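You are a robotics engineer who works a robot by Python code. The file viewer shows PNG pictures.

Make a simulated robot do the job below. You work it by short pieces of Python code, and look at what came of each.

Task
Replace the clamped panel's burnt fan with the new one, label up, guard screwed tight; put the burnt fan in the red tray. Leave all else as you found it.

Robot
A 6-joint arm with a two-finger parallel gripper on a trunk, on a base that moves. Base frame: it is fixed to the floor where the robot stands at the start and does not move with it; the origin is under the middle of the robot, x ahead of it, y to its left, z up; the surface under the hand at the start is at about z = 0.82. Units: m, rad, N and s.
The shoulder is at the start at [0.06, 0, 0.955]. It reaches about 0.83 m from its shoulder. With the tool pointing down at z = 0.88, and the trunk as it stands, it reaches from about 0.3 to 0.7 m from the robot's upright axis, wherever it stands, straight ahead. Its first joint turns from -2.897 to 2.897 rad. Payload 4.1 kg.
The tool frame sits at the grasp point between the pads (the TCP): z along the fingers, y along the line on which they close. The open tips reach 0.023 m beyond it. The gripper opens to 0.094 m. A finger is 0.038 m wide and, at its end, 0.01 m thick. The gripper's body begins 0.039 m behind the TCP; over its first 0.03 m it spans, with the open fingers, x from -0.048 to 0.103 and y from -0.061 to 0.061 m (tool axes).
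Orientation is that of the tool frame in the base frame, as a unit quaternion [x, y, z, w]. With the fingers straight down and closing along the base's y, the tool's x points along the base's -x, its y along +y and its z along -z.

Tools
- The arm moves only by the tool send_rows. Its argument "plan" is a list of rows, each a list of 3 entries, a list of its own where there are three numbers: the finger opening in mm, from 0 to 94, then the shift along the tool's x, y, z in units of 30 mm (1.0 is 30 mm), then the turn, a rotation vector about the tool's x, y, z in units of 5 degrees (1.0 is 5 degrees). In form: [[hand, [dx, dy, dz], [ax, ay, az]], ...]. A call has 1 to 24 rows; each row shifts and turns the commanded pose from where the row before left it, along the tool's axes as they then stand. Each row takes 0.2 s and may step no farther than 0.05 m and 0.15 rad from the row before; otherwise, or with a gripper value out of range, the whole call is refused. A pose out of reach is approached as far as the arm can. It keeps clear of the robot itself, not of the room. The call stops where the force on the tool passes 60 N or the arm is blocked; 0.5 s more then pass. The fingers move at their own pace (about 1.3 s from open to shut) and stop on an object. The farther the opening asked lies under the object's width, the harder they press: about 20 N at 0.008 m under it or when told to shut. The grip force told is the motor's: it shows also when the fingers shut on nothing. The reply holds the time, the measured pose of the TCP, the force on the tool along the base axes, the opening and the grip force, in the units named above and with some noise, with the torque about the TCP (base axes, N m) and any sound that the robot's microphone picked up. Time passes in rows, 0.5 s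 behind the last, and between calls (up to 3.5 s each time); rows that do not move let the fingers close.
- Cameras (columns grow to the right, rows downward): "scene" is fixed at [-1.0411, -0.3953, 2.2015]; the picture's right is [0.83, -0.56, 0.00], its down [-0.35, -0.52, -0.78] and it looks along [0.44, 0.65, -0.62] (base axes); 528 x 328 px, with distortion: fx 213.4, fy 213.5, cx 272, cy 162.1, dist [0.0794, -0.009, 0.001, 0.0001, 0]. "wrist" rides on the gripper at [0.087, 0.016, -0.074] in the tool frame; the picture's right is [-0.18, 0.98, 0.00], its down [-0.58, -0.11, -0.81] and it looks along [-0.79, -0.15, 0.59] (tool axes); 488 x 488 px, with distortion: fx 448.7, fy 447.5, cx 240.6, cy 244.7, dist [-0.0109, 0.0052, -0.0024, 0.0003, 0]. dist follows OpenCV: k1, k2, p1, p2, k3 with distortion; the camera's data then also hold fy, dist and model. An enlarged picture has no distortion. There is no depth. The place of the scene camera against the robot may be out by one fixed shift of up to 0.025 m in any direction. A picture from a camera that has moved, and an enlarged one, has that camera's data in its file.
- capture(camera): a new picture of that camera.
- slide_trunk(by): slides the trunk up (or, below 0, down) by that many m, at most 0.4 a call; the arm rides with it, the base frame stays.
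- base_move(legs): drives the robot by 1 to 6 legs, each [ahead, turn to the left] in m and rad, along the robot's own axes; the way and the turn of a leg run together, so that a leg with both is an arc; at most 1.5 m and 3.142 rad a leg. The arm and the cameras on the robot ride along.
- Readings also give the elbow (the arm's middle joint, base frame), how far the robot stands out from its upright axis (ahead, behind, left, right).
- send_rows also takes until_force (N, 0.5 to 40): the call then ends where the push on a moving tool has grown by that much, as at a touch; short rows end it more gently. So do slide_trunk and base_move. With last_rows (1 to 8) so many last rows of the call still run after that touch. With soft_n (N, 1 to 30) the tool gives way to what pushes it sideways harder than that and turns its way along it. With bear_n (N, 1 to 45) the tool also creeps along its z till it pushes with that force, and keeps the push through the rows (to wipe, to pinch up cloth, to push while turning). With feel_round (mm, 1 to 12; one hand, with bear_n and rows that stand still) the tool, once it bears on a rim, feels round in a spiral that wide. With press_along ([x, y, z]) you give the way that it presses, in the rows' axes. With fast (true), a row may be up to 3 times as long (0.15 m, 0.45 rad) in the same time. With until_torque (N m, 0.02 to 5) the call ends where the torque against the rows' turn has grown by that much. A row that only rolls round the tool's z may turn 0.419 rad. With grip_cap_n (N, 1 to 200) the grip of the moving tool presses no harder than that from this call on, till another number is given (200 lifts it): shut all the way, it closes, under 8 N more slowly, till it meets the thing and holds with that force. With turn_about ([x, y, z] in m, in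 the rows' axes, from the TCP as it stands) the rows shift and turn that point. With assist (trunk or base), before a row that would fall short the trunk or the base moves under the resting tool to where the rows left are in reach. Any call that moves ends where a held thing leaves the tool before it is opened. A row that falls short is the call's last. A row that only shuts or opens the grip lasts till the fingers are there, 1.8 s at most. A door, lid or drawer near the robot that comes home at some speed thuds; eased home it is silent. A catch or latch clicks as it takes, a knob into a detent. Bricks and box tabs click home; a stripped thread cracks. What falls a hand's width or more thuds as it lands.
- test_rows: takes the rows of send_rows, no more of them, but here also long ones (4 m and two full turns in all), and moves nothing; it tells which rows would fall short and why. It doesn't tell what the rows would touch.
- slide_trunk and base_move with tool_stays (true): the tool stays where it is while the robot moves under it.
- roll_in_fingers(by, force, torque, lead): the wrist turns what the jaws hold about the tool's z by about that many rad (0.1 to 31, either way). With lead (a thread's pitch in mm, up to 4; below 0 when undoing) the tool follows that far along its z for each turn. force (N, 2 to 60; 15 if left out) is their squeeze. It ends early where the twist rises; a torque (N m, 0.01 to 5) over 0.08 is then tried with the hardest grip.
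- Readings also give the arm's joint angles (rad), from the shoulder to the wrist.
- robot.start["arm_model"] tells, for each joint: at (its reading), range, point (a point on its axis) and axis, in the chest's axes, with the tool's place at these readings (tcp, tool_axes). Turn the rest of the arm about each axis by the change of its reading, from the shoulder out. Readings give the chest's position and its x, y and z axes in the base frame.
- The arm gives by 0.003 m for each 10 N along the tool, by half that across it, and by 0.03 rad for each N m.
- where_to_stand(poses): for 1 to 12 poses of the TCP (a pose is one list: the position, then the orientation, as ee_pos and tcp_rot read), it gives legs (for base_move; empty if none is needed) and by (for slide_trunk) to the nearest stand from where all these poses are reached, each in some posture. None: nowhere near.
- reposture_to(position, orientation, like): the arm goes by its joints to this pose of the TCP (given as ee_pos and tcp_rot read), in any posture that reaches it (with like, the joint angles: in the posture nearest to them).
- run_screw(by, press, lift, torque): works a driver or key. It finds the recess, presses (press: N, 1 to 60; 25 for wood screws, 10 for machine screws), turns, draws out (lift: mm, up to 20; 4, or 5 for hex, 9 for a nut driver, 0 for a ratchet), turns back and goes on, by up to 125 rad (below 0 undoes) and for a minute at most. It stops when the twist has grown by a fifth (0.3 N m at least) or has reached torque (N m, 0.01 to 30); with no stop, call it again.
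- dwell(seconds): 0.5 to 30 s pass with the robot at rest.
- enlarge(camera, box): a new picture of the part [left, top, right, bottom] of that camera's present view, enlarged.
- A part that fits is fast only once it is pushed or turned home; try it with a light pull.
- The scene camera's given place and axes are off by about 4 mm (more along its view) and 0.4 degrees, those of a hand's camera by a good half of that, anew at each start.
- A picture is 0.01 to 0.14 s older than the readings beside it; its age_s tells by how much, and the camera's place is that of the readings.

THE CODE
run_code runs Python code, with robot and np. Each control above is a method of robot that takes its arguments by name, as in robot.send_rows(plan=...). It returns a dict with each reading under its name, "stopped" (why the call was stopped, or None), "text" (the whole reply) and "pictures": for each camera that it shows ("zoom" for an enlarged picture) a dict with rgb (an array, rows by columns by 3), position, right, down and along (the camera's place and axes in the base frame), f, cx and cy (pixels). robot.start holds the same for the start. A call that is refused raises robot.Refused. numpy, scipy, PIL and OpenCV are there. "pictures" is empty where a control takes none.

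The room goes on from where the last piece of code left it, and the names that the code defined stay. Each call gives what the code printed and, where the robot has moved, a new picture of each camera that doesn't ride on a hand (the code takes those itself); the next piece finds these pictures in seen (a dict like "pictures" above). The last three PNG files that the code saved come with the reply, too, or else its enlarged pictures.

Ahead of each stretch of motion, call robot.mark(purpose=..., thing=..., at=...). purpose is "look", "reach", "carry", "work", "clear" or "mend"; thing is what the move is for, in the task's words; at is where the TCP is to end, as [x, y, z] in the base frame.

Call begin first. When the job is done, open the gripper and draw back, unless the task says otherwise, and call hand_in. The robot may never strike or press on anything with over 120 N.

Request:
begin()

```text
The code runs in /workdir/runs/start0.
clock: 0.0
ee_pos: [0.4226, -0.0798, 1.009]
tcp_rot: [0.001, 1.0, 0.0, 0.0]
force: [0.6, 1.1, 1.0]
moment: [0.01, -0.04, 0.03]
grip_width: 0.094
gripper_force: 0.2
joint angles: [0.215, 0.019, 0.0, 1.899, 0.0, 1.225, -0.215]
elbow: [0.1017, -0.008, 1.2678]
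trunk travel left (down, up): [-0.385, 0.205]
robot x, y, heading: [-0.0021, 0.0027, 0.002]
stands out: [0.471, 0.255, 0.276, 0.268]
chest position: [-0.0004, 0.0011, 0.9551]
chest axes: [[1.0, 0.0, 0.0], [0.0, 1.0, 0.0], [0.0, 0.0, 1.0]]
at 0 s; pictures: scene
```

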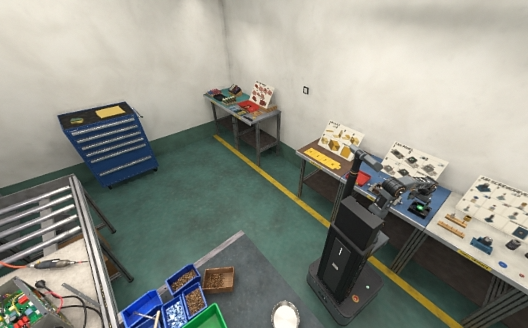

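```python
from PIL import Image
import cv2
print(robot.start.keys())
print(robot.start['arm_model'])
print(robot.start['text'])
def save(p,name,scale=1):
    im=Image.fromarray(np.asarray(p['rgb']).astype(np.uint8))
    if scale!=1: im=im.resize((int(im.width*scale),int(im.height*scale)),Image.LANCZOS)
    im.save(name)
r=robot.enlarge(camera='scene',box=[340,140,470,240])
print(r['text']); z=r['pictures']['zoom']; print({k:v for k,v in z.items() if k!='rgb'}, z['rgb'].shape)
save(z,'a.png')
r=robot.capture(camera='wrist'); w=r['pictures']['wrist']; save(w,'b.png',2)
print({k:v for k,v in w.items() if k!='rgb'})
```

```text
dict_keys(['stopped', 'text', 'clock', 'ee_pos', 'tcp_rot', 'force', 'moment', 'grip_width', 'gripper_force', 'joint angles', 'elbow', 'trunk travel left (down, up)', 'robot x, y, heading', 'stands out', 'chest position', 'chest axes', 'pictures', 'arm_model'])
{'at': [0.21537, 0.0185, 0.0, 1.89857, -0.00035, 1.22435, -0.21485], 'range': [[-2.86234, 2.86234], [-1.46608, 2.05949], [0.0, 0.0], [0.03491, 2.56563], [-2.86234, 2.86234], [-2.00713, 2.00713], [-3.00197, 3.00197]], 'point': [[0.06, 0.0, -0.1608], [0.06, 0.0, 0.0001], [0.0617, -0.0004, 0.0937], [0.1011, -0.009, 0.3115], [0.2121, -0.0333, 0.309], [0.4226, -0.0793, 0.2313], [0.4226, -0.0794, 0.1613]], 'axis': [[0.0, 0.0, -1.0], [0.2136, 0.9769, 0.0], [0.0, 0.0, 0.0], [0.2136, 0.9769, 0.0], [0.9189, -0.2009, -0.3394], [0.2135, 0.9769, -0.0002], [0.0001, -0.0003, -1.0]], 'slides': [False, False, False, False, False, False, False], 'tcp': [0.4226, -0.0794, 0.0543], 'tool_axes': [[-1.0, 0.0003, -0.0001], [0.0003, 1.0, -0.0003], [0.0001, -0.0003, -1.0]]}
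clock: 0.0
ee_pos: [0.4226, -0.0798, 1.009]
tcp_rot: [0.001, 1.0, 0.0, 0.0]
force: [0.6, 1.1, 1.0]
moment: [0.01, -0.04, 0.03]
grip_width: 0.094
gripper_force: 0.2
joint angles: [0.215, 0.019, 0.0, 1.899, 0.0, 1.225, -0.215]
elbow: [0.1017, -0.008, 1.2678]
trunk travel left (down, up): [-0.385, 0.205]
robot x, y, heading: [-0.0021, 0.0027, 0.002]
stands out: [0.471, 0.255, 0.276, 0.268]
chest position: [-0.0004, 0.0011, 0.9551]
chest axes: [[1.0, 0.0, 0.0], [0.0, 1.0, 0.0], [0.0, 0.0, 1.0]]
3.34 times; it has an f, cx and cy of its own
{'position': array([-1.0411, -0.3953,  2.2015]), 'right': array([ 0.8309, -0.5565,  0.    ]), 'down': array([-0.3461, -0.5167, -0.7831]), 'along': array([ 0.4358,  0.6507, -0.6219]), 'f': 712.4, 'cx': -160.3, 'cy': 73.1, 'age_s': 0.053} (328, 528, 3)
{'position': array([ 0.3361, -0.0641,  1.0825]), 'right': array([ 0.1857,  0.9825, -0.0021]), 'down': array([ 0.5801, -0.108 ,  0.8074]), 'along': array([ 0.7931, -0.1512, -0.59  ]), 'f': 448.7, 'cx': 240.6, 'cy': 244.7, 'fy': 447.5, 'dist': array([-0.0109,  0.0052, -0.0024,  0.0003,  0.    ]), 'model': 'radial', 'age_s': 0.029}
at 0 s; pictures: a.png, b.png
```

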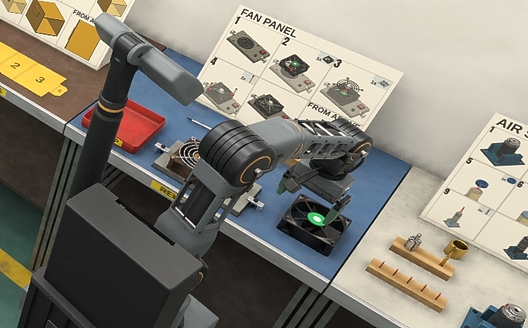

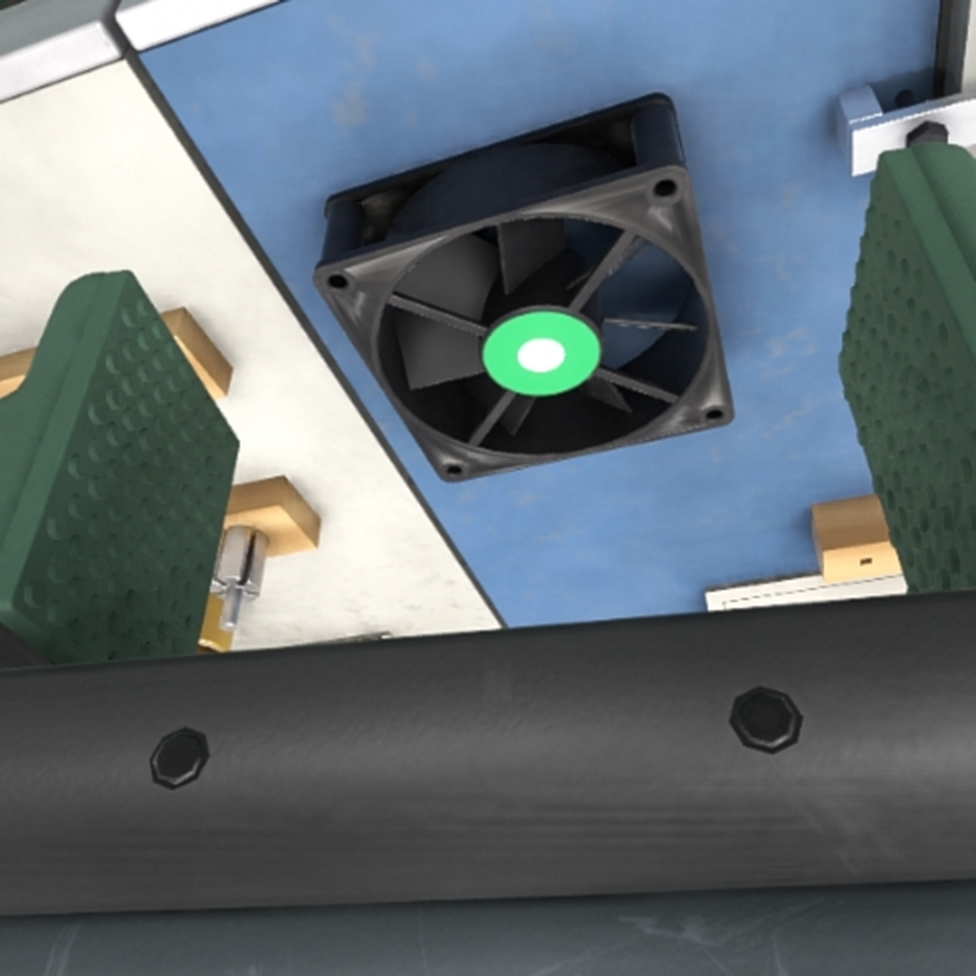

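```python
def zoom(cam,box,name,scale=2):
    r=robot.enlarge(camera=cam,box=list(box)); z=r['pictures']['zoom']; save(z,name,scale); return z
z1=zoom('scene',[378,138,452,184],'a.png')
z2=zoom('scene',[352,162,426,208],'b.png')
z3=zoom('scene',[385,172,459,218],'c.png')
```

```text
at 0 s; pictures: a.png, b.png, c.png
```

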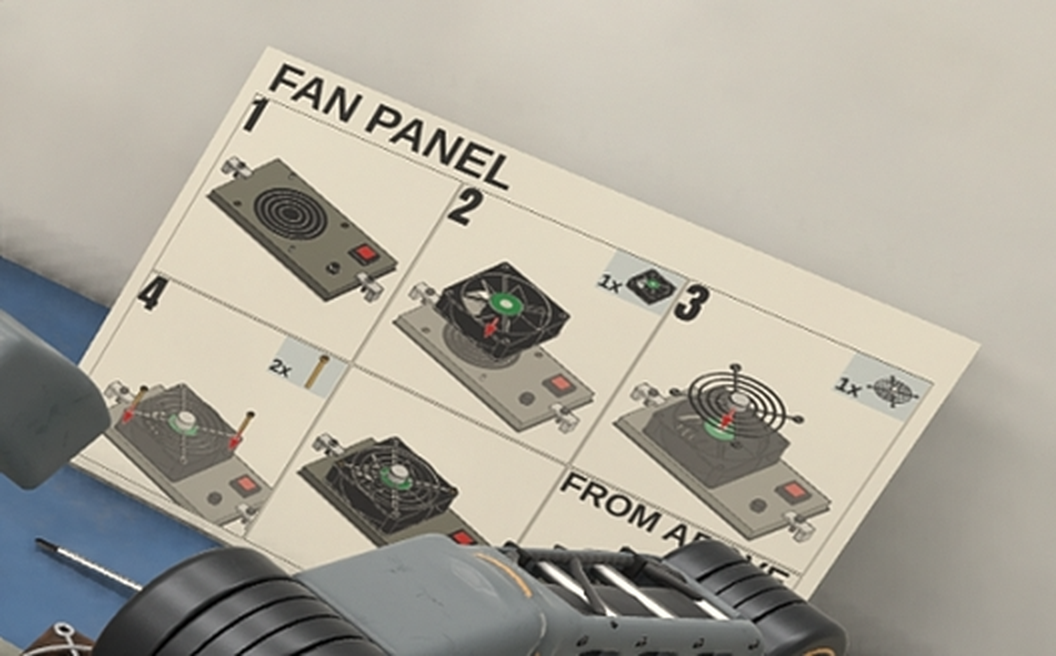

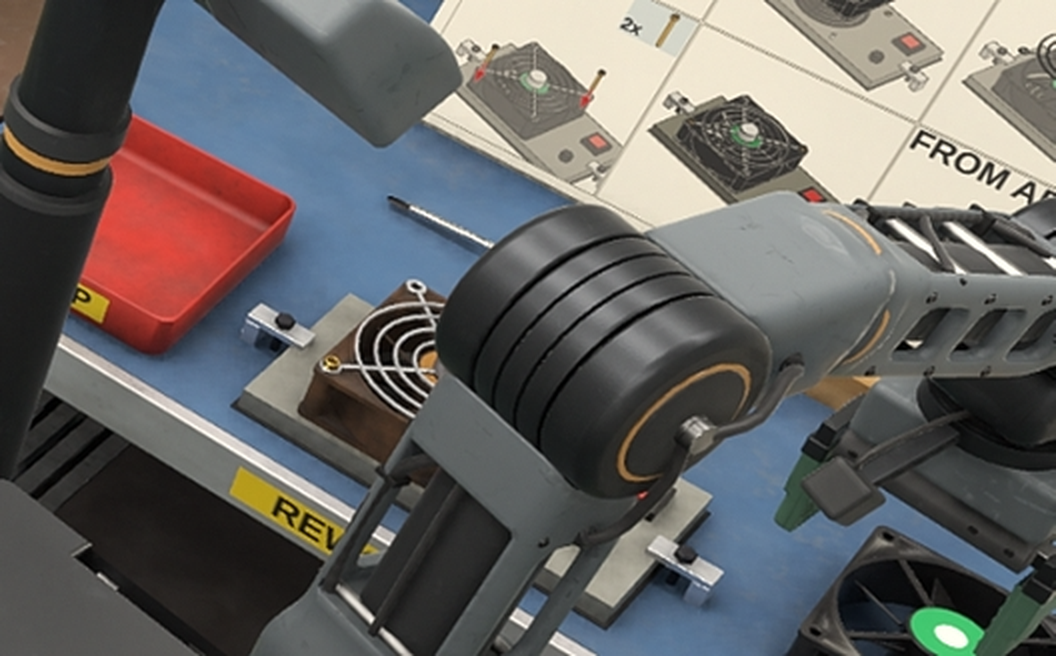

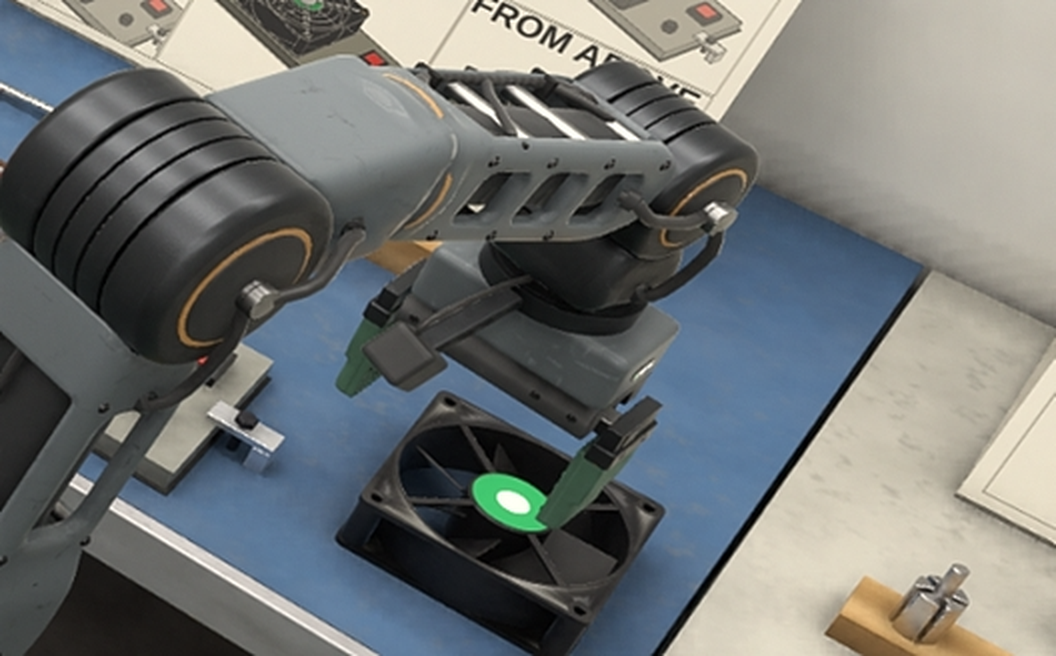

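```python
from scipy.spatial.transform import Rotation as Rot
np.set_printoptions(precision=4,suppress=True)
def camR(p): 
    M=np.array([p['right'],p['down'],p['along']],float).T
    u,s,vt=np.linalg.svd(M); return u@vt
def ray(p,u,v):
    fx=p['f']; fy=p.get('fy',fx)
    if p.get('dist') is not None:
        K=np.array([[fx,0,p['cx']],[0,fy,p['cy']],[0,0,1]])
        x,y=cv2.undistortPoints(np.array([[[u,v]]],float),K,np.array(p['dist'],float))[0,0]
    else: x,y=(u-p['cx'])/fx,(v-p['cy'])/fy
    d=camR(p)@np.array([x,y,1.]); return np.array(p['position'],float),d/np.linalg.norm(d)
def onz(p,u,v,z,s=1):
    if s!=1: u=(u+.5)/s-.5; v=(v+.5)/s-.5
    o,d=ray(p,u,v); return o+d*(z-o[2])/d[2]
def proj(p,X,s=1):
    X=np.atleast_2d(np.array(X,float)); c=(X-np.array(p['position']))@camR(p)
    fx=p['f']; fy=p.get('fy',fx)
    K=np.array([[fx,0,p['cx']],[0,fy,p['cy']],[0,0,1]])
    d=np.array(p['dist'],float) if p.get('dist') is not None else np.zeros(5)
    uv=cv2.projectPoints(c,np.zeros(3),np.zeros(3),K,d)[0][:,0]
    return (uv+.5)*s-.5
def tri(obs):
    A=np.zeros((3,3));b=np.zeros(3);rs=[]
    for p,u,v,s in obs:
        o,d=ray(p,(u+.5)/s-.5,(v+.5)/s-.5); M=np.eye(3)-np.outer(d,d);A+=M;b+=M@o;rs.append((o,M))
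    X=np.linalg.solve(A,b); return X,[float(np.linalg.norm(M@(X-o))) for o,M in rs]
w0=w
print('label',tri([(w0,541,354,2),(z3,513,502,2)]))
for n,a,b in [('near-left',(665,188),(378,496)),('near-right',(337,281),(579,608)),('far-left',(713,414),(447,402)),('far-right',(454,469),(651,513))]:
    print(n,tri([(w0,*a,2),(z3,*b,2)]))
for zz in (0.845,0.858):
  print(zz,[onz(w0,*a,zz,2) for a in [(665,188),(337,281),(713,414),(454,469)]])
print('screw',onz(z2,330,364,0.87,2),'eye',onz(z2,416,288,0.87,2))
print('tip',onz(z2,390,200,0.835,2),onz(z2,490,245,0.835,2))
print('tray',[onz(z2,*a,0.85,2) for a in [(295,203),(168,325),(135,115)]])
print('panel',[onz(z2,*a,0.83,2) for a in [(243,390),(350,293),(612,608),(712,497)]])
print('block',onz(z2,840,400,0.83,2),onz(w0,866,562,0.84,2))
print('sheet',onz(z2,425,120,0.82,2),onz(w0,707,592,0.82,2))
```

```text
label (array([ 0.608 , -0.0894,  0.8067]), [0.004344948394132194, 0.004344948394132153])
near-left (array([ 0.5432, -0.0393,  0.8036]), [0.003249025026419387, 0.0032490250264194287])
near-right (array([ 0.5364, -0.1544,  0.8293]), [0.0034849063154293335, 0.0034849063154293583])
far-left (array([ 0.7379, -0.0067,  0.7387]), [0.007264831183246897, 0.007264831183246768])
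far-right (array([ 0.65  , -0.1385,  0.8251]), [0.008289170447945722, 0.008289170447945872])
0.845 [array([ 0.5111, -0.0405,  0.845 ]), array([ 0.5278, -0.1509,  0.845 ]), array([ 0.6215, -0.024 ,  0.845 ]), array([ 0.638 , -0.1339,  0.845 ])]
0.858 [array([ 0.5016, -0.0418,  0.858 ]), array([ 0.5173, -0.1462,  0.858 ]), array([ 0.6059, -0.0262,  0.858 ]), array([ 0.6215, -0.1301,  0.858 ])]
screw [0.4239 0.22   0.87  ] eye [0.5253 0.2317 0.87  ]
tip [0.6257 0.3091 0.835 ] [0.6416 0.2462 0.835 ]
tray [array([0.5535, 0.334 , 0.85  ]), array([0.3914, 0.3066, 0.85  ]), array([0.5392, 0.4495, 0.85  ])]
panel [array([0.4039, 0.2542, 0.83  ]), array([0.5333, 0.2712, 0.83  ]), array([0.4333, 0.0257, 0.83  ]), array([0.5611, 0.0426, 0.83  ])]
block [0.7017 0.0445 0.83  ] [0.7607 0.0567 0.84  ]
sheet [0.7355 0.354  0.82  ] [ 0.8136 -0.0201  0.82  ]
at 0 s; pictures: none, as the robot has not moved
```

```python
S={'last':robot.start,'grip':94.0}
def upd(r):
    S['last']=r; return r
def pose():
    r=S['last']; return np.array(r['ee_pos'],float),Rot.from_quat(r['tcp_rot'])
def brief(r):
    p=np.array(r['ee_pos']);R=Rot.from_quat(r['tcp_rot']).as_matrix()
    print('t',r['clock'],'pos',p,'z',R[:,2],'y',R[:,1],'F',r['force'],'M',r['moment'],'w',r['grip_width'],'gf',r['gripper_force'],'stop',r['stopped'])
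DOWN=Rot.from_quat([0,1,0,0])
def RZ(deg): return Rot.from_euler('z',deg,degrees=True)*DOWN
def rows_from(poses,p0,R0):
    rows=[]
    for p,R,g in poses:
        d=R0.inv().apply(p-p0)/0.03; a=(R0.inv()*R).as_rotvec()/np.radians(5)
        rows.append([float(g),[float(x) for x in d],[float(x) for x in a]]); p0,R0=p,R
    return rows
def path(wps,step=0.04,rstep=0.13,blend=0.03,start=None,ease=True):
    """wps: list of (pos,Rot,grip or None). flowing path with rounded corners, eased ends"""
    p0,R0=start if start else pose()
    P=[p0];Q=[R0];G=[S['grip']]
    for wp in wps:
        P.append(np.array(wp[0],float));Q.append(wp[1] if wp[1] is not None else Q[-1]);G.append(wp[2] if len(wp)>2 and wp[2] is not None else G[-1])
    L=[max(np.linalg.norm(P[i+1]-P[i])/step,(Q[i].inv()*Q[i+1]).magnitude()/rstep,1e-6) for i in range(len(P)-1)]
    C=np.r_[0,np.cumsum(L)];T=C[-1]
    def at(s):
        s=min(max(s,0),T);i=min(np.searchsorted(C,s,side='right')-1,len(L)-1);f=(s-C[i])/L[i]
        return P[i]+f*(P[i+1]-P[i]),Q[i]*Rot.from_rotvec(f*(Q[i].inv()*Q[i+1]).as_rotvec()),G[i]+f*(G[i+1]-G[i])
    n=max(1,int(np.ceil(T+(1.0 if ease else 0))))
    wgt=np.ones(n)
    if ease and n>2: wgt[0]=wgt[-1]=0.5
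    ss=np.cumsum(wgt)/wgt.sum()*T
    out=[]
    for s in ss:
        p,R,g=at(s);h=min(blend/step,s,T-s)
        if h>1e-6: p=np.mean([at(s+k*h)[0] for k in np.linspace(-1,1,9)],0)
        out.append((p,R,g))
    return rows_from(out,p0,R0),G[-1]
def go(wps,still=0,step=0.04,rstep=0.13,blend=0.03,quiet=False,start=None,**kw):
    rows,g=path(wps,step,rstep,blend,start)
    rows+= [[float(g),[0,0,0],[0,0,0]]]*still
    for i in range(0,len(rows),24):
        r=upd(robot.send_rows(plan=rows[i:i+24],**kw))
        if r['stopped']: break
    S['grip']=g
    if not quiet: brief(r)
    return r
def test(wps,start=None,**k):
    p0,R0=start if start else pose()
    rows=rows_from([(np.array(w_[0],float),w_[1],S['grip']) for w_ in wps],p0,R0)
    r=robot.test_rows(plan=rows); print(r['text']); return r
def cap(name=None,scale=2):
    r=robot.capture(camera='wrist'); p=r['pictures']['wrist']
    if name: save(p,name,scale)
    return p
tgt=[0.385,0.14,1.06]
robot.mark(purpose='look',thing='panel and screwdriver',at=tgt)
r=go([(tgt,RZ(10))])
print(r['text']); print(r['pictures'].keys())
w1=cap('a.png')
z4=zoom('scene',[375,160,449,206],'b.png')
```

```text
t 1.8 pos [0.3847 0.1387 1.0603] z [-0.0016 -0.0042 -1.    ] y [-0.1793  0.9838 -0.0038] F [0.2, -0.1, 0.7] M [-0.01, 0.0, 0.0] w 0.094 gf 0.1 stop None
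clock: 1.8
ee_pos: [0.3847, 0.1387, 1.0603]
tcp_rot: [-0.09, 0.996, -0.002, -0.001]
force: [0.2, -0.1, 0.7]
moment: [-0.01, 0.0, 0.0]
grip_width: 0.094
gripper_force: 0.1
joint angles: [-0.405, -0.065, 0.0, 1.836, -0.002, 1.372, 0.227]
elbow: [0.076, 0.0045, 1.2692]
joints allow a turn about the tool's z of: [2.793, -3.142]
trunk travel left (down, up): [-0.385, 0.205]
robot x, y, heading: [-0.0021, 0.0027, 0.002]
stands out: [0.435, 0.255, 0.276, 0.268]
chest position: [-0.0004, 0.0013, 0.9551]
chest axes: [[1.0, 0.0, 0.0], [0.0, 1.0, -0.0002], [0.0, 0.0002, 1.0]]
dict_keys([])
at 2 s; pictures: scene, a.png, b.png
```

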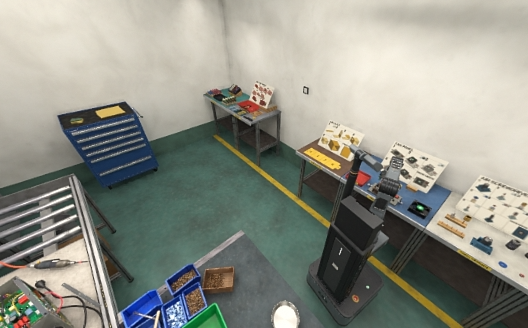

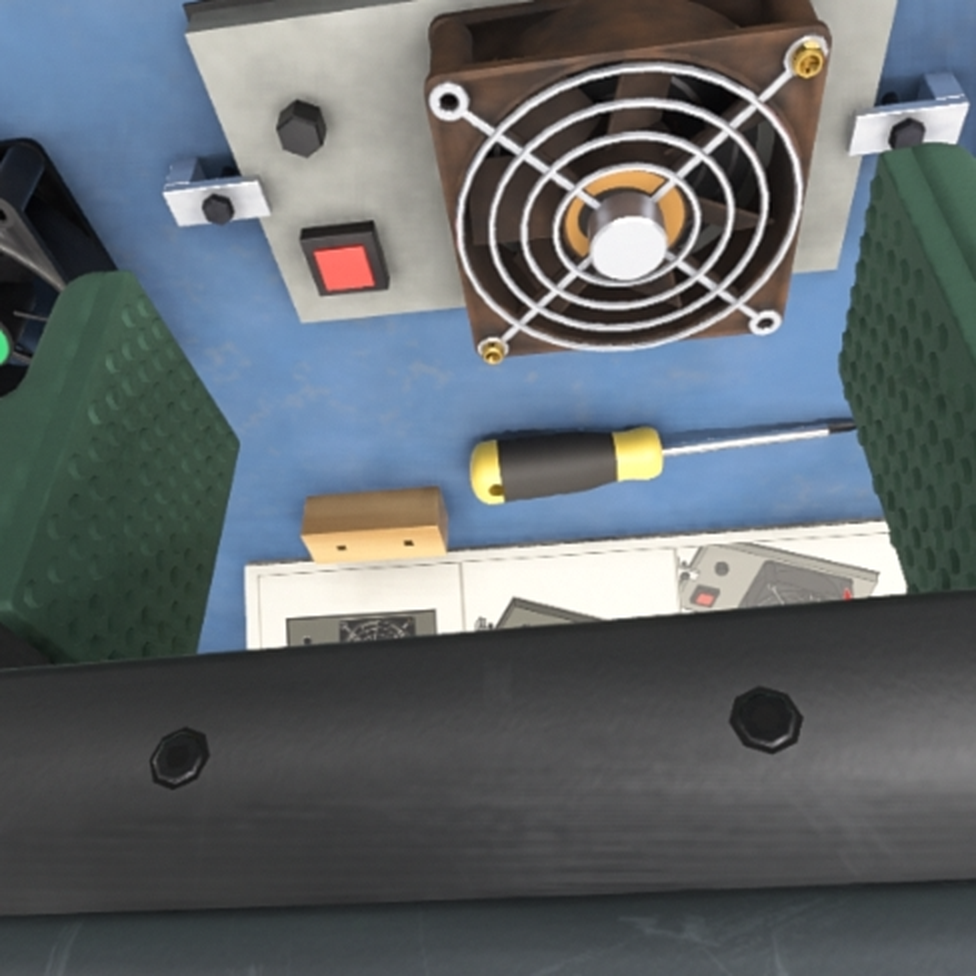

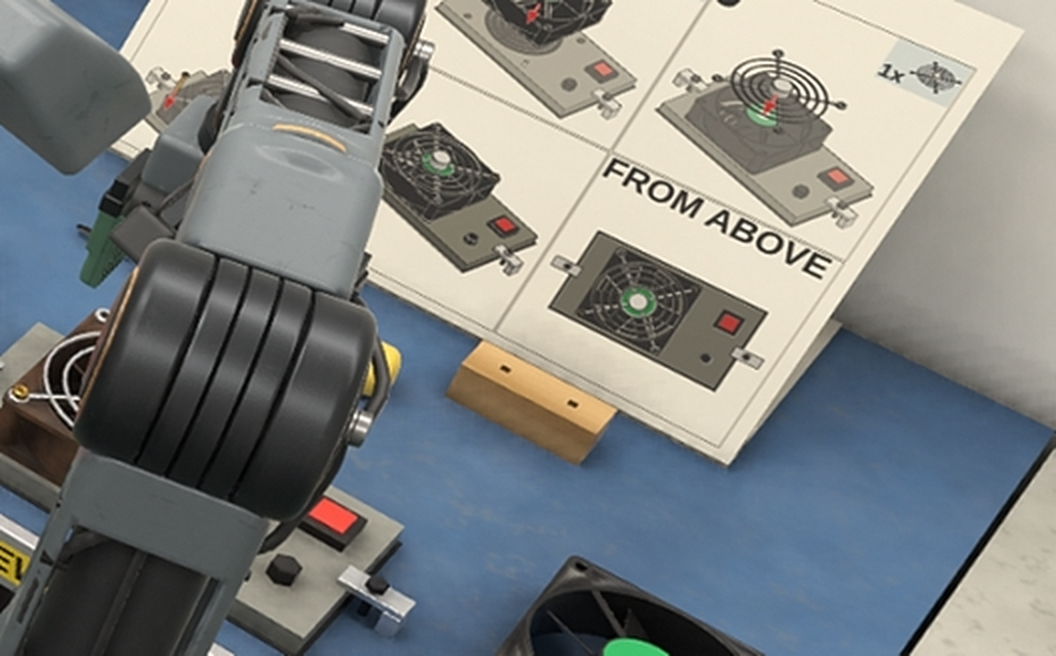

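```python
za=zoom('wrist',[364,0,446,82],'a.png')
zb=zoom('wrist',[205,135,287,217],'b.png')
zc=zoom('wrist',[225,130,445,350],'c.png')
print({k:v for k,v in za.items() if k!='rgb'})
```

```text
{'position': array([0.2969, 0.1393, 1.1346]), 'right': array([ 0.0054,  1.    , -0.0031]), 'down': array([ 0.593 , -0.0006,  0.8053]), 'along': array([ 0.8052, -0.0062, -0.593 ]), 'f': 2662.5, 'cx': -732.3, 'cy': 1454.6, 'age_s': 0.031}
at 2 s; pictures: a.png, b.png, c.png
```

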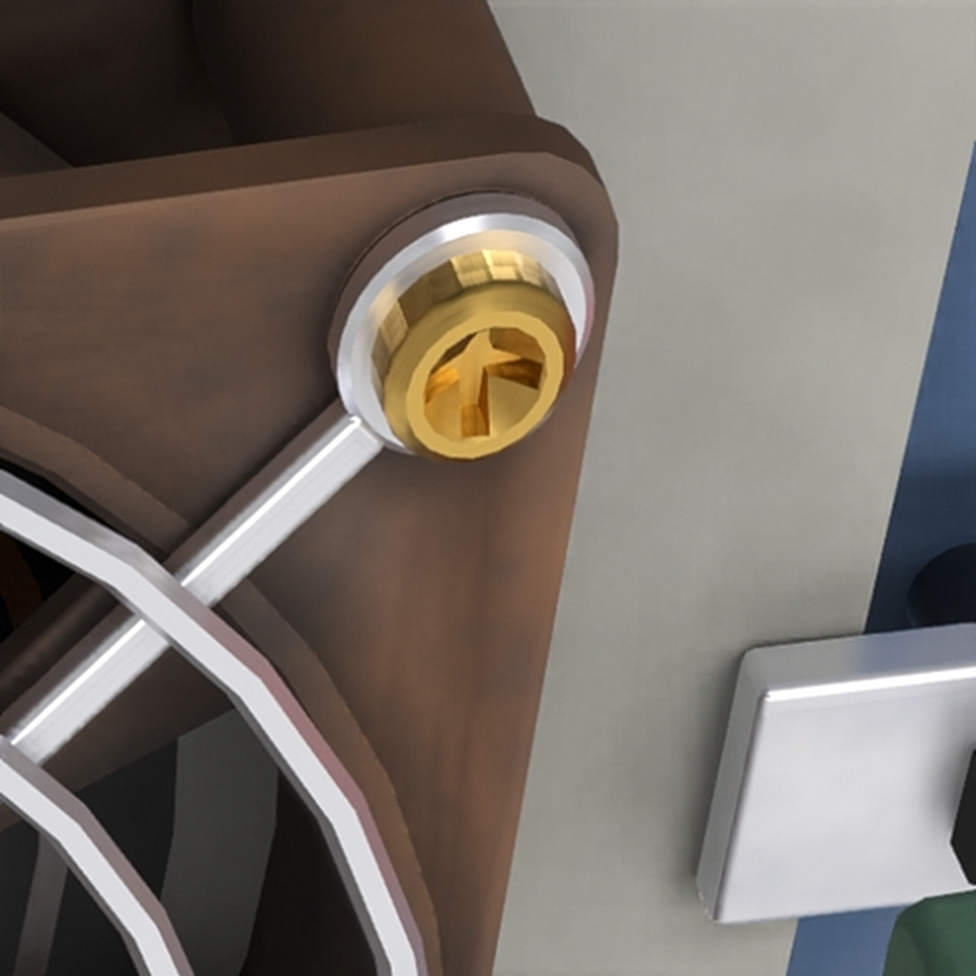

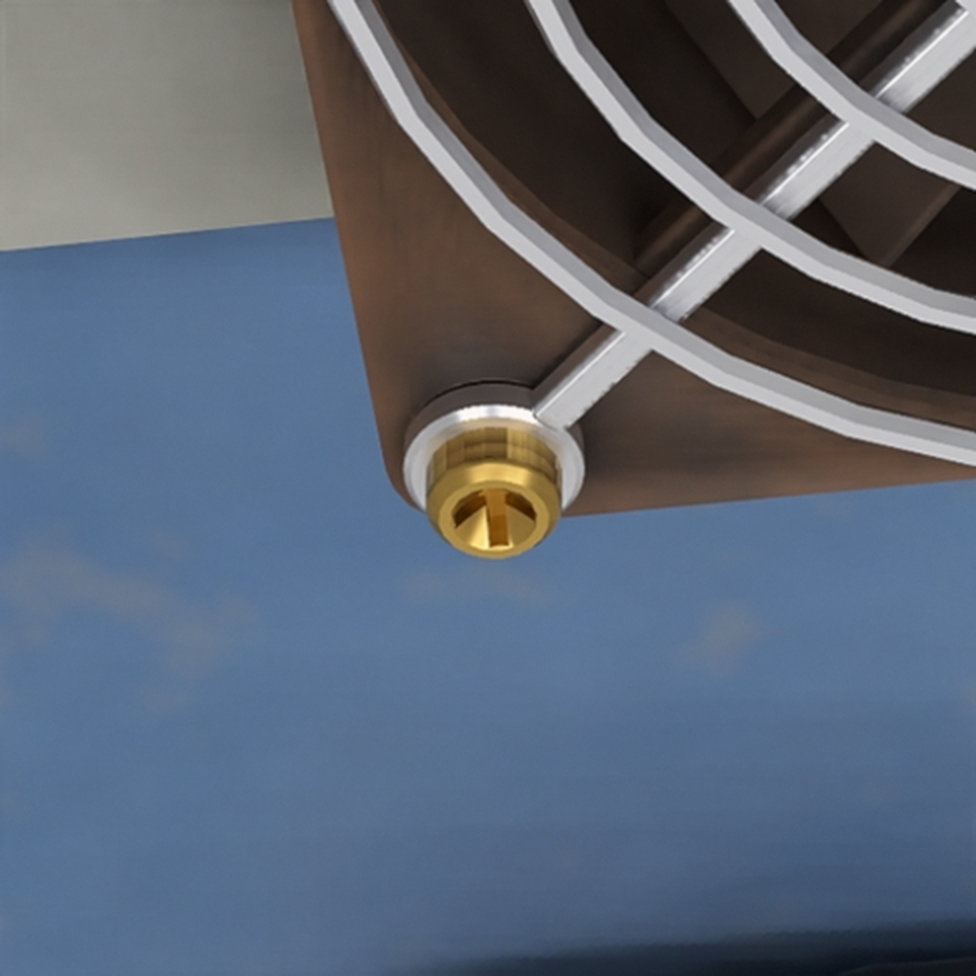

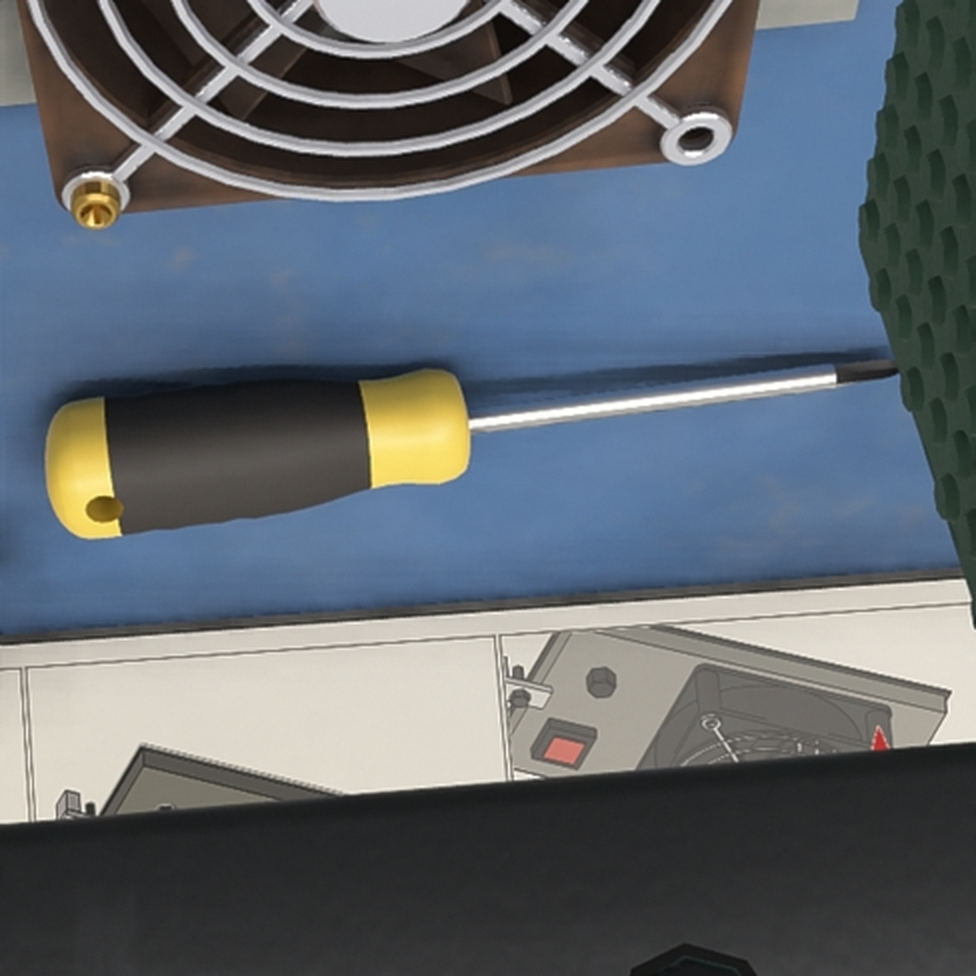

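```python
zd=zoom('wrist',[230,180,340,290],'a.png')
ze=zoom('wrist',[146,220,228,302],'b.png')
zf=zoom('wrist',[352,145,434,227],'c.png')
for zz in (0.865,0.87,0.875):
    E=[onz(w1,*a,zz,2) for a in [(449,101),(805,56),(765,322),(492,348)]]
    print(zz,E,[round(float(np.linalg.norm(E[i]-E[(i+1)%4])),4) for i in range(4)])
print('driver butt',onz(zc,46,470,0.836,2),'neck',onz(zc,470,423,0.836,2),'black',onz(zc,836,376,0.836,2))
print('block bottom',onz(w1,306,497,0.82,2),onz(w1,441,487,0.82,2))
for zz in (0.84,0.85,0.855): print('top front',onz(w1,302,535,zz,2),onz(w1,441,525,zz,2),'holes',onz(w1,341,547,zz,2),onz(w1,408,543,zz,2))
print('hole tri',tri([(w0,866,562,2),(w1,341,547,2)]))
print('corner tri',tri([(w0,813,506,2),(w1,306,497,2)]))
print('sheet tri',tri([(w0,707,592,2),(w1,246,566,2)]))
print('clamp tri',tri([(w0,854,175,2),(w1,179,226,2)]))
p,R=pose()
def intool(pic,p,R):
    q=dict(pic); q['position']=R.inv().apply(np.array(pic['position'])-p)
    for k in ('right','down','along'): q[k]=R.inv().apply(pic[k])
    return q
wt=intool(w1,p,R); print({k:wt[k] for k in ('position','right','down','along')})
def ony(pic,u,v,y,s=2):
    o,d=ray(pic,(u+.5)/s-.5,(v+.5)/s-.5); return o+d*(y-o[1])/d[1]
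print([ony(wt,*a,-0.047) for a in [(131,272),(239,441),(198,652),(14,612)]])
print([ony(wt,*a,0.047) for a in [(882,155),(838,365),(905,590)]])
```

```text
0.865 [array([0.4536, 0.1272, 0.865 ]), array([0.4394, 0.2364, 0.865 ]), array([0.5488, 0.2514, 0.865 ]), array([0.563 , 0.1413, 0.865 ])] [0.1102, 0.1104, 0.111, 0.1104]
0.87 [array([0.4507, 0.1274, 0.87  ]), array([0.4367, 0.2346, 0.87  ]), array([0.5441, 0.2493, 0.87  ]), array([0.5581, 0.1413, 0.87  ])] [0.1081, 0.1084, 0.1089, 0.1083]
0.875 [array([0.4478, 0.1276, 0.875 ]), array([0.4341, 0.2328, 0.875 ]), array([0.5394, 0.2472, 0.875 ]), array([0.5532, 0.1412, 0.875 ])] [0.1061, 0.1063, 0.1069, 0.1063]
driver butt [0.6868 0.1302 0.836 ] neck [0.6683 0.2323 0.836 ] black [0.651  0.3147 0.836 ]
block bottom [0.7313 0.0308 0.82  ] [0.7212 0.1121 0.82  ]
top front [0.7423 0.0289 0.84  ] [0.7317 0.1122 0.84  ] holes [0.7555 0.0505 0.84  ] [0.751  0.0915 0.84  ]
top front [0.7272 0.0327 0.85  ] [0.7169 0.1131 0.85  ] holes [0.74   0.0535 0.85  ] [0.7356 0.0931 0.85  ]
top front [0.7197 0.0346 0.855 ] [0.7095 0.1136 0.855 ] holes [0.7322 0.055  0.855 ] [0.7279 0.0939 0.855 ]
hole tri (array([0.7451, 0.0525, 0.8479]), [0.0009478838869531346, 0.0009478838869531451])
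corner tri (array([0.7305, 0.031 , 0.8214]), [0.0006428115910845452, 0.0006428115910845396])
sheet tri (array([ 0.805 , -0.0208,  0.824 ]), [0.000605995257376955, 0.0006059952573770543])
clamp tri (array([0.5202, 0.0174, 0.8405]), [0.00022752300710602325, 0.00022752300710604523])
{'position': array([ 0.0864,  0.016 , -0.0742]), 'right': array([-0.1846,  0.9828, -0.0011]), 'down': array([-0.5814, -0.11  , -0.8063]), 'along': array([-0.7924, -0.1482,  0.5917])}
[array([ 0.0143, -0.047 ,  0.024 ]), array([-0.0233, -0.047 ,  0.0241]), array([-0.0239, -0.047 , -0.0156]), array([ 0.0142, -0.047 , -0.0294])]
[array([0.0251, 0.047 , 0.0091]), array([-0.0078,  0.047 ,  0.0104]), array([-0.0098,  0.047 , -0.0232])]
at 2 s; pictures: a.png, b.png, c.png
```

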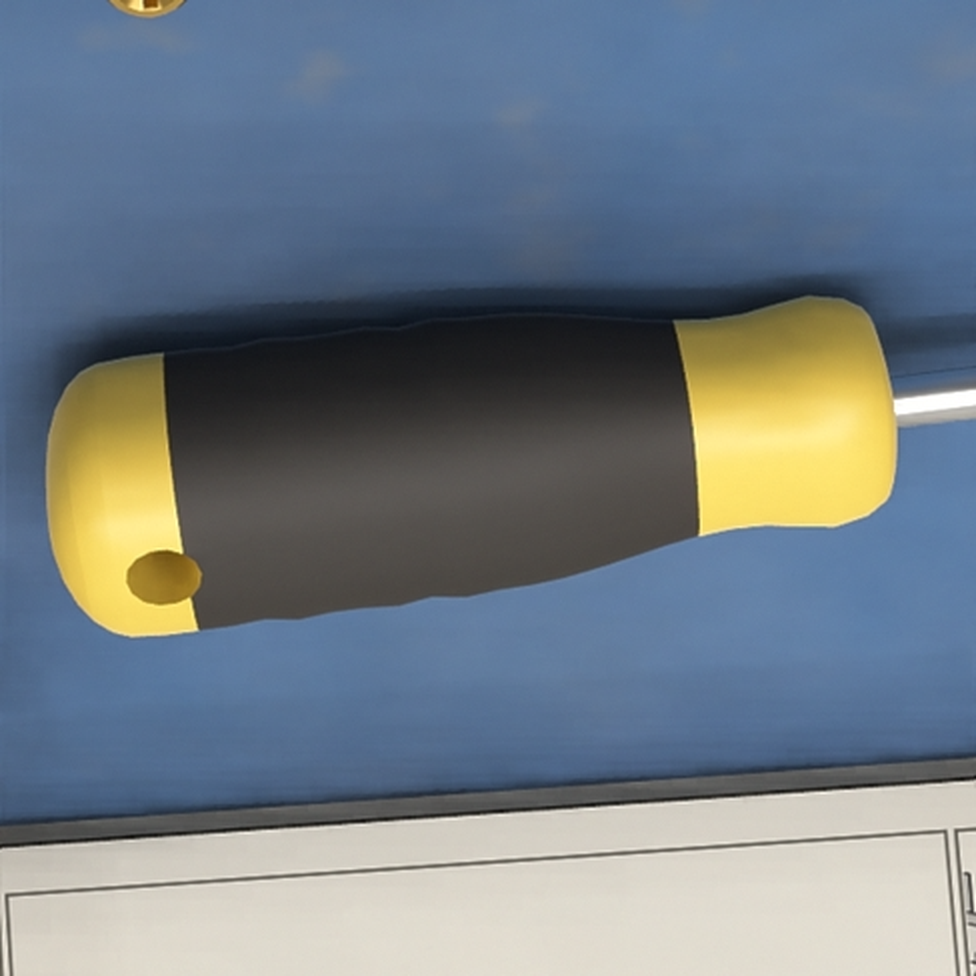

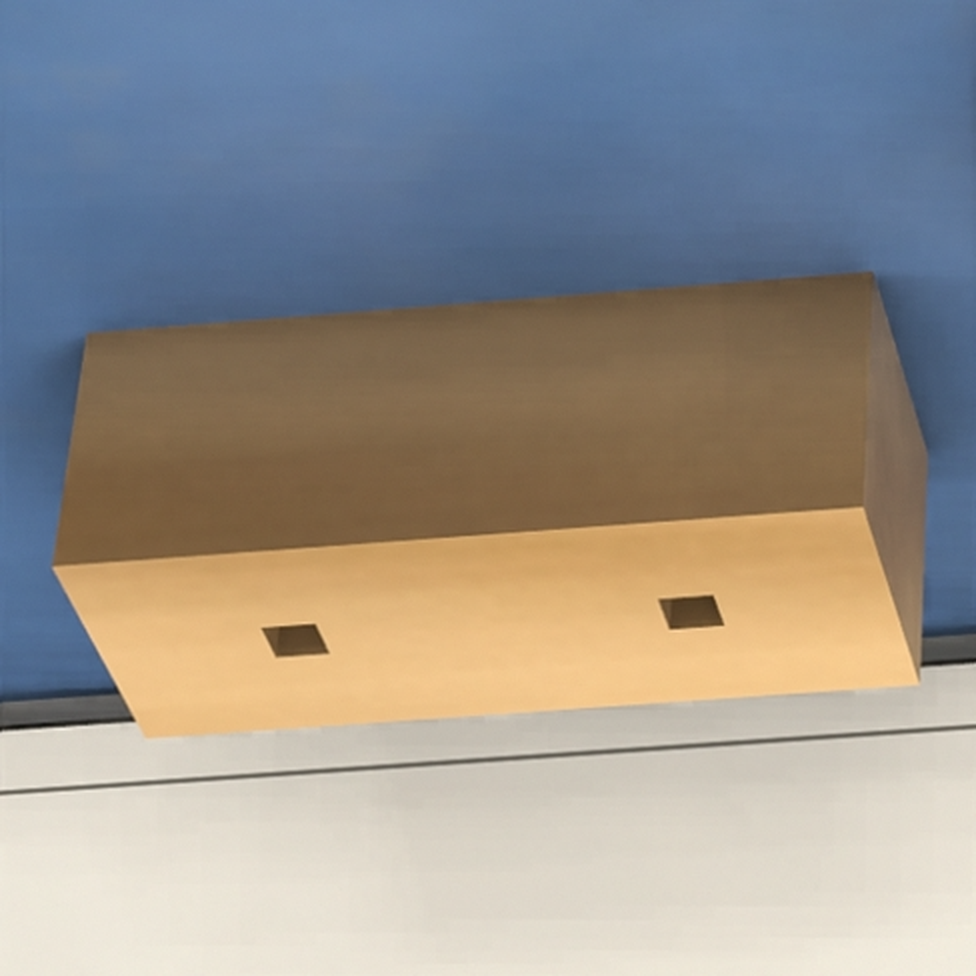

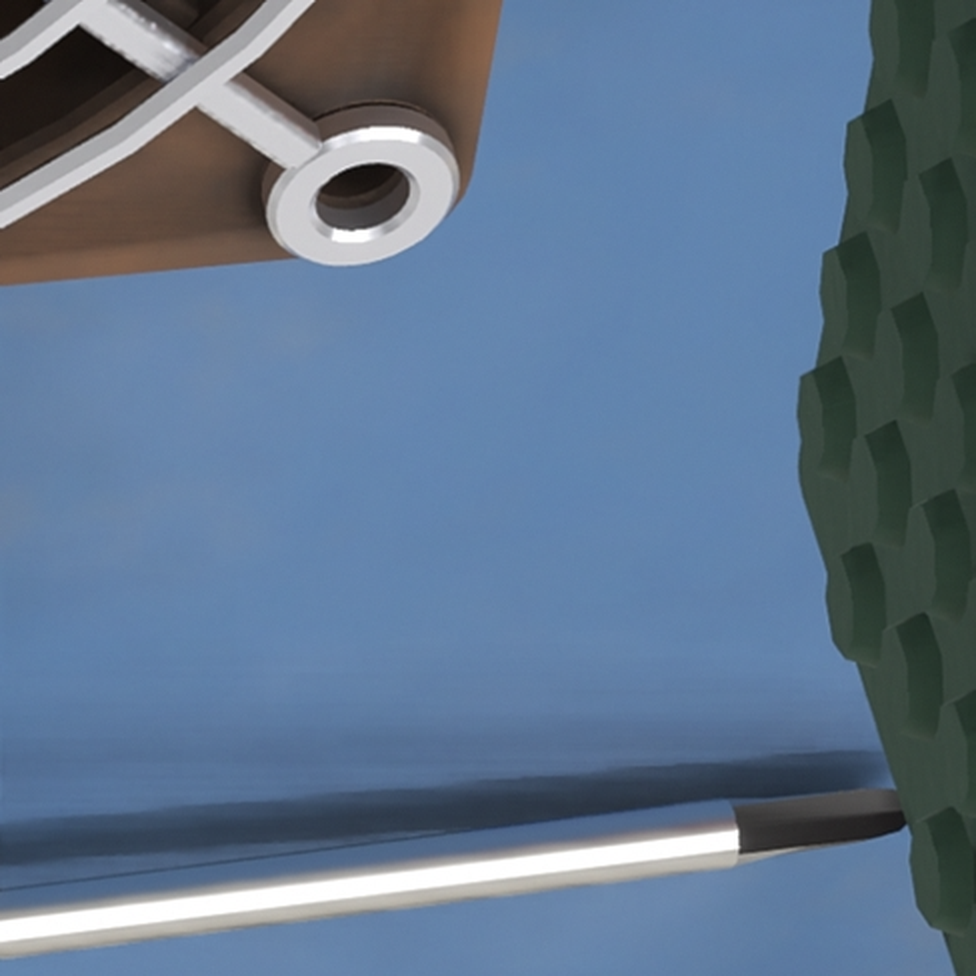

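```python
def P7(p,R): return [float(x) for x in p]+[float(x) for x in R.as_quat()]
poses=[P7([0.746,0.052,0.89],RZ(0)),P7([0.746,0.052,0.95],RZ(0)),P7([0.741,0.092,0.95],RZ(0)),
       P7([0.432,0.232,1.06],RZ(0)),P7([0.55,0.141,1.06],RZ(0)),P7([0.65,0.32,1.02],RZ(100)),P7([0.68,0.16,0.845],RZ(100)),
       P7([0.47,0.42,0.9],RZ(0)),P7([0.56,-0.086,0.86],RZ(0))]
r=robot.where_to_stand(poses=poses); print({k:v for k,v in r.items() if k not in('pictures',)})
z5=zoom('scene',[290,180,450,328],'a.png')
z6=zoom('scene',[335,150,423,205],'b.png')
save(w0,'c.png',2)
Image.open('c.png').crop((290,70,760,500)).resize((1175,1075),Image.LANCZOS).point(lambda v:int(255*(v/255)**0.55)).save('c.png')
```

```text
{'stopped': None, 'text': 'legs: [[0.225, 0.0]]\nby: 0.2', 'legs': [[0.225, 0.0]], 'by': 0.2}
at 2 s; pictures: scene, a.png, b.png, c.png
```

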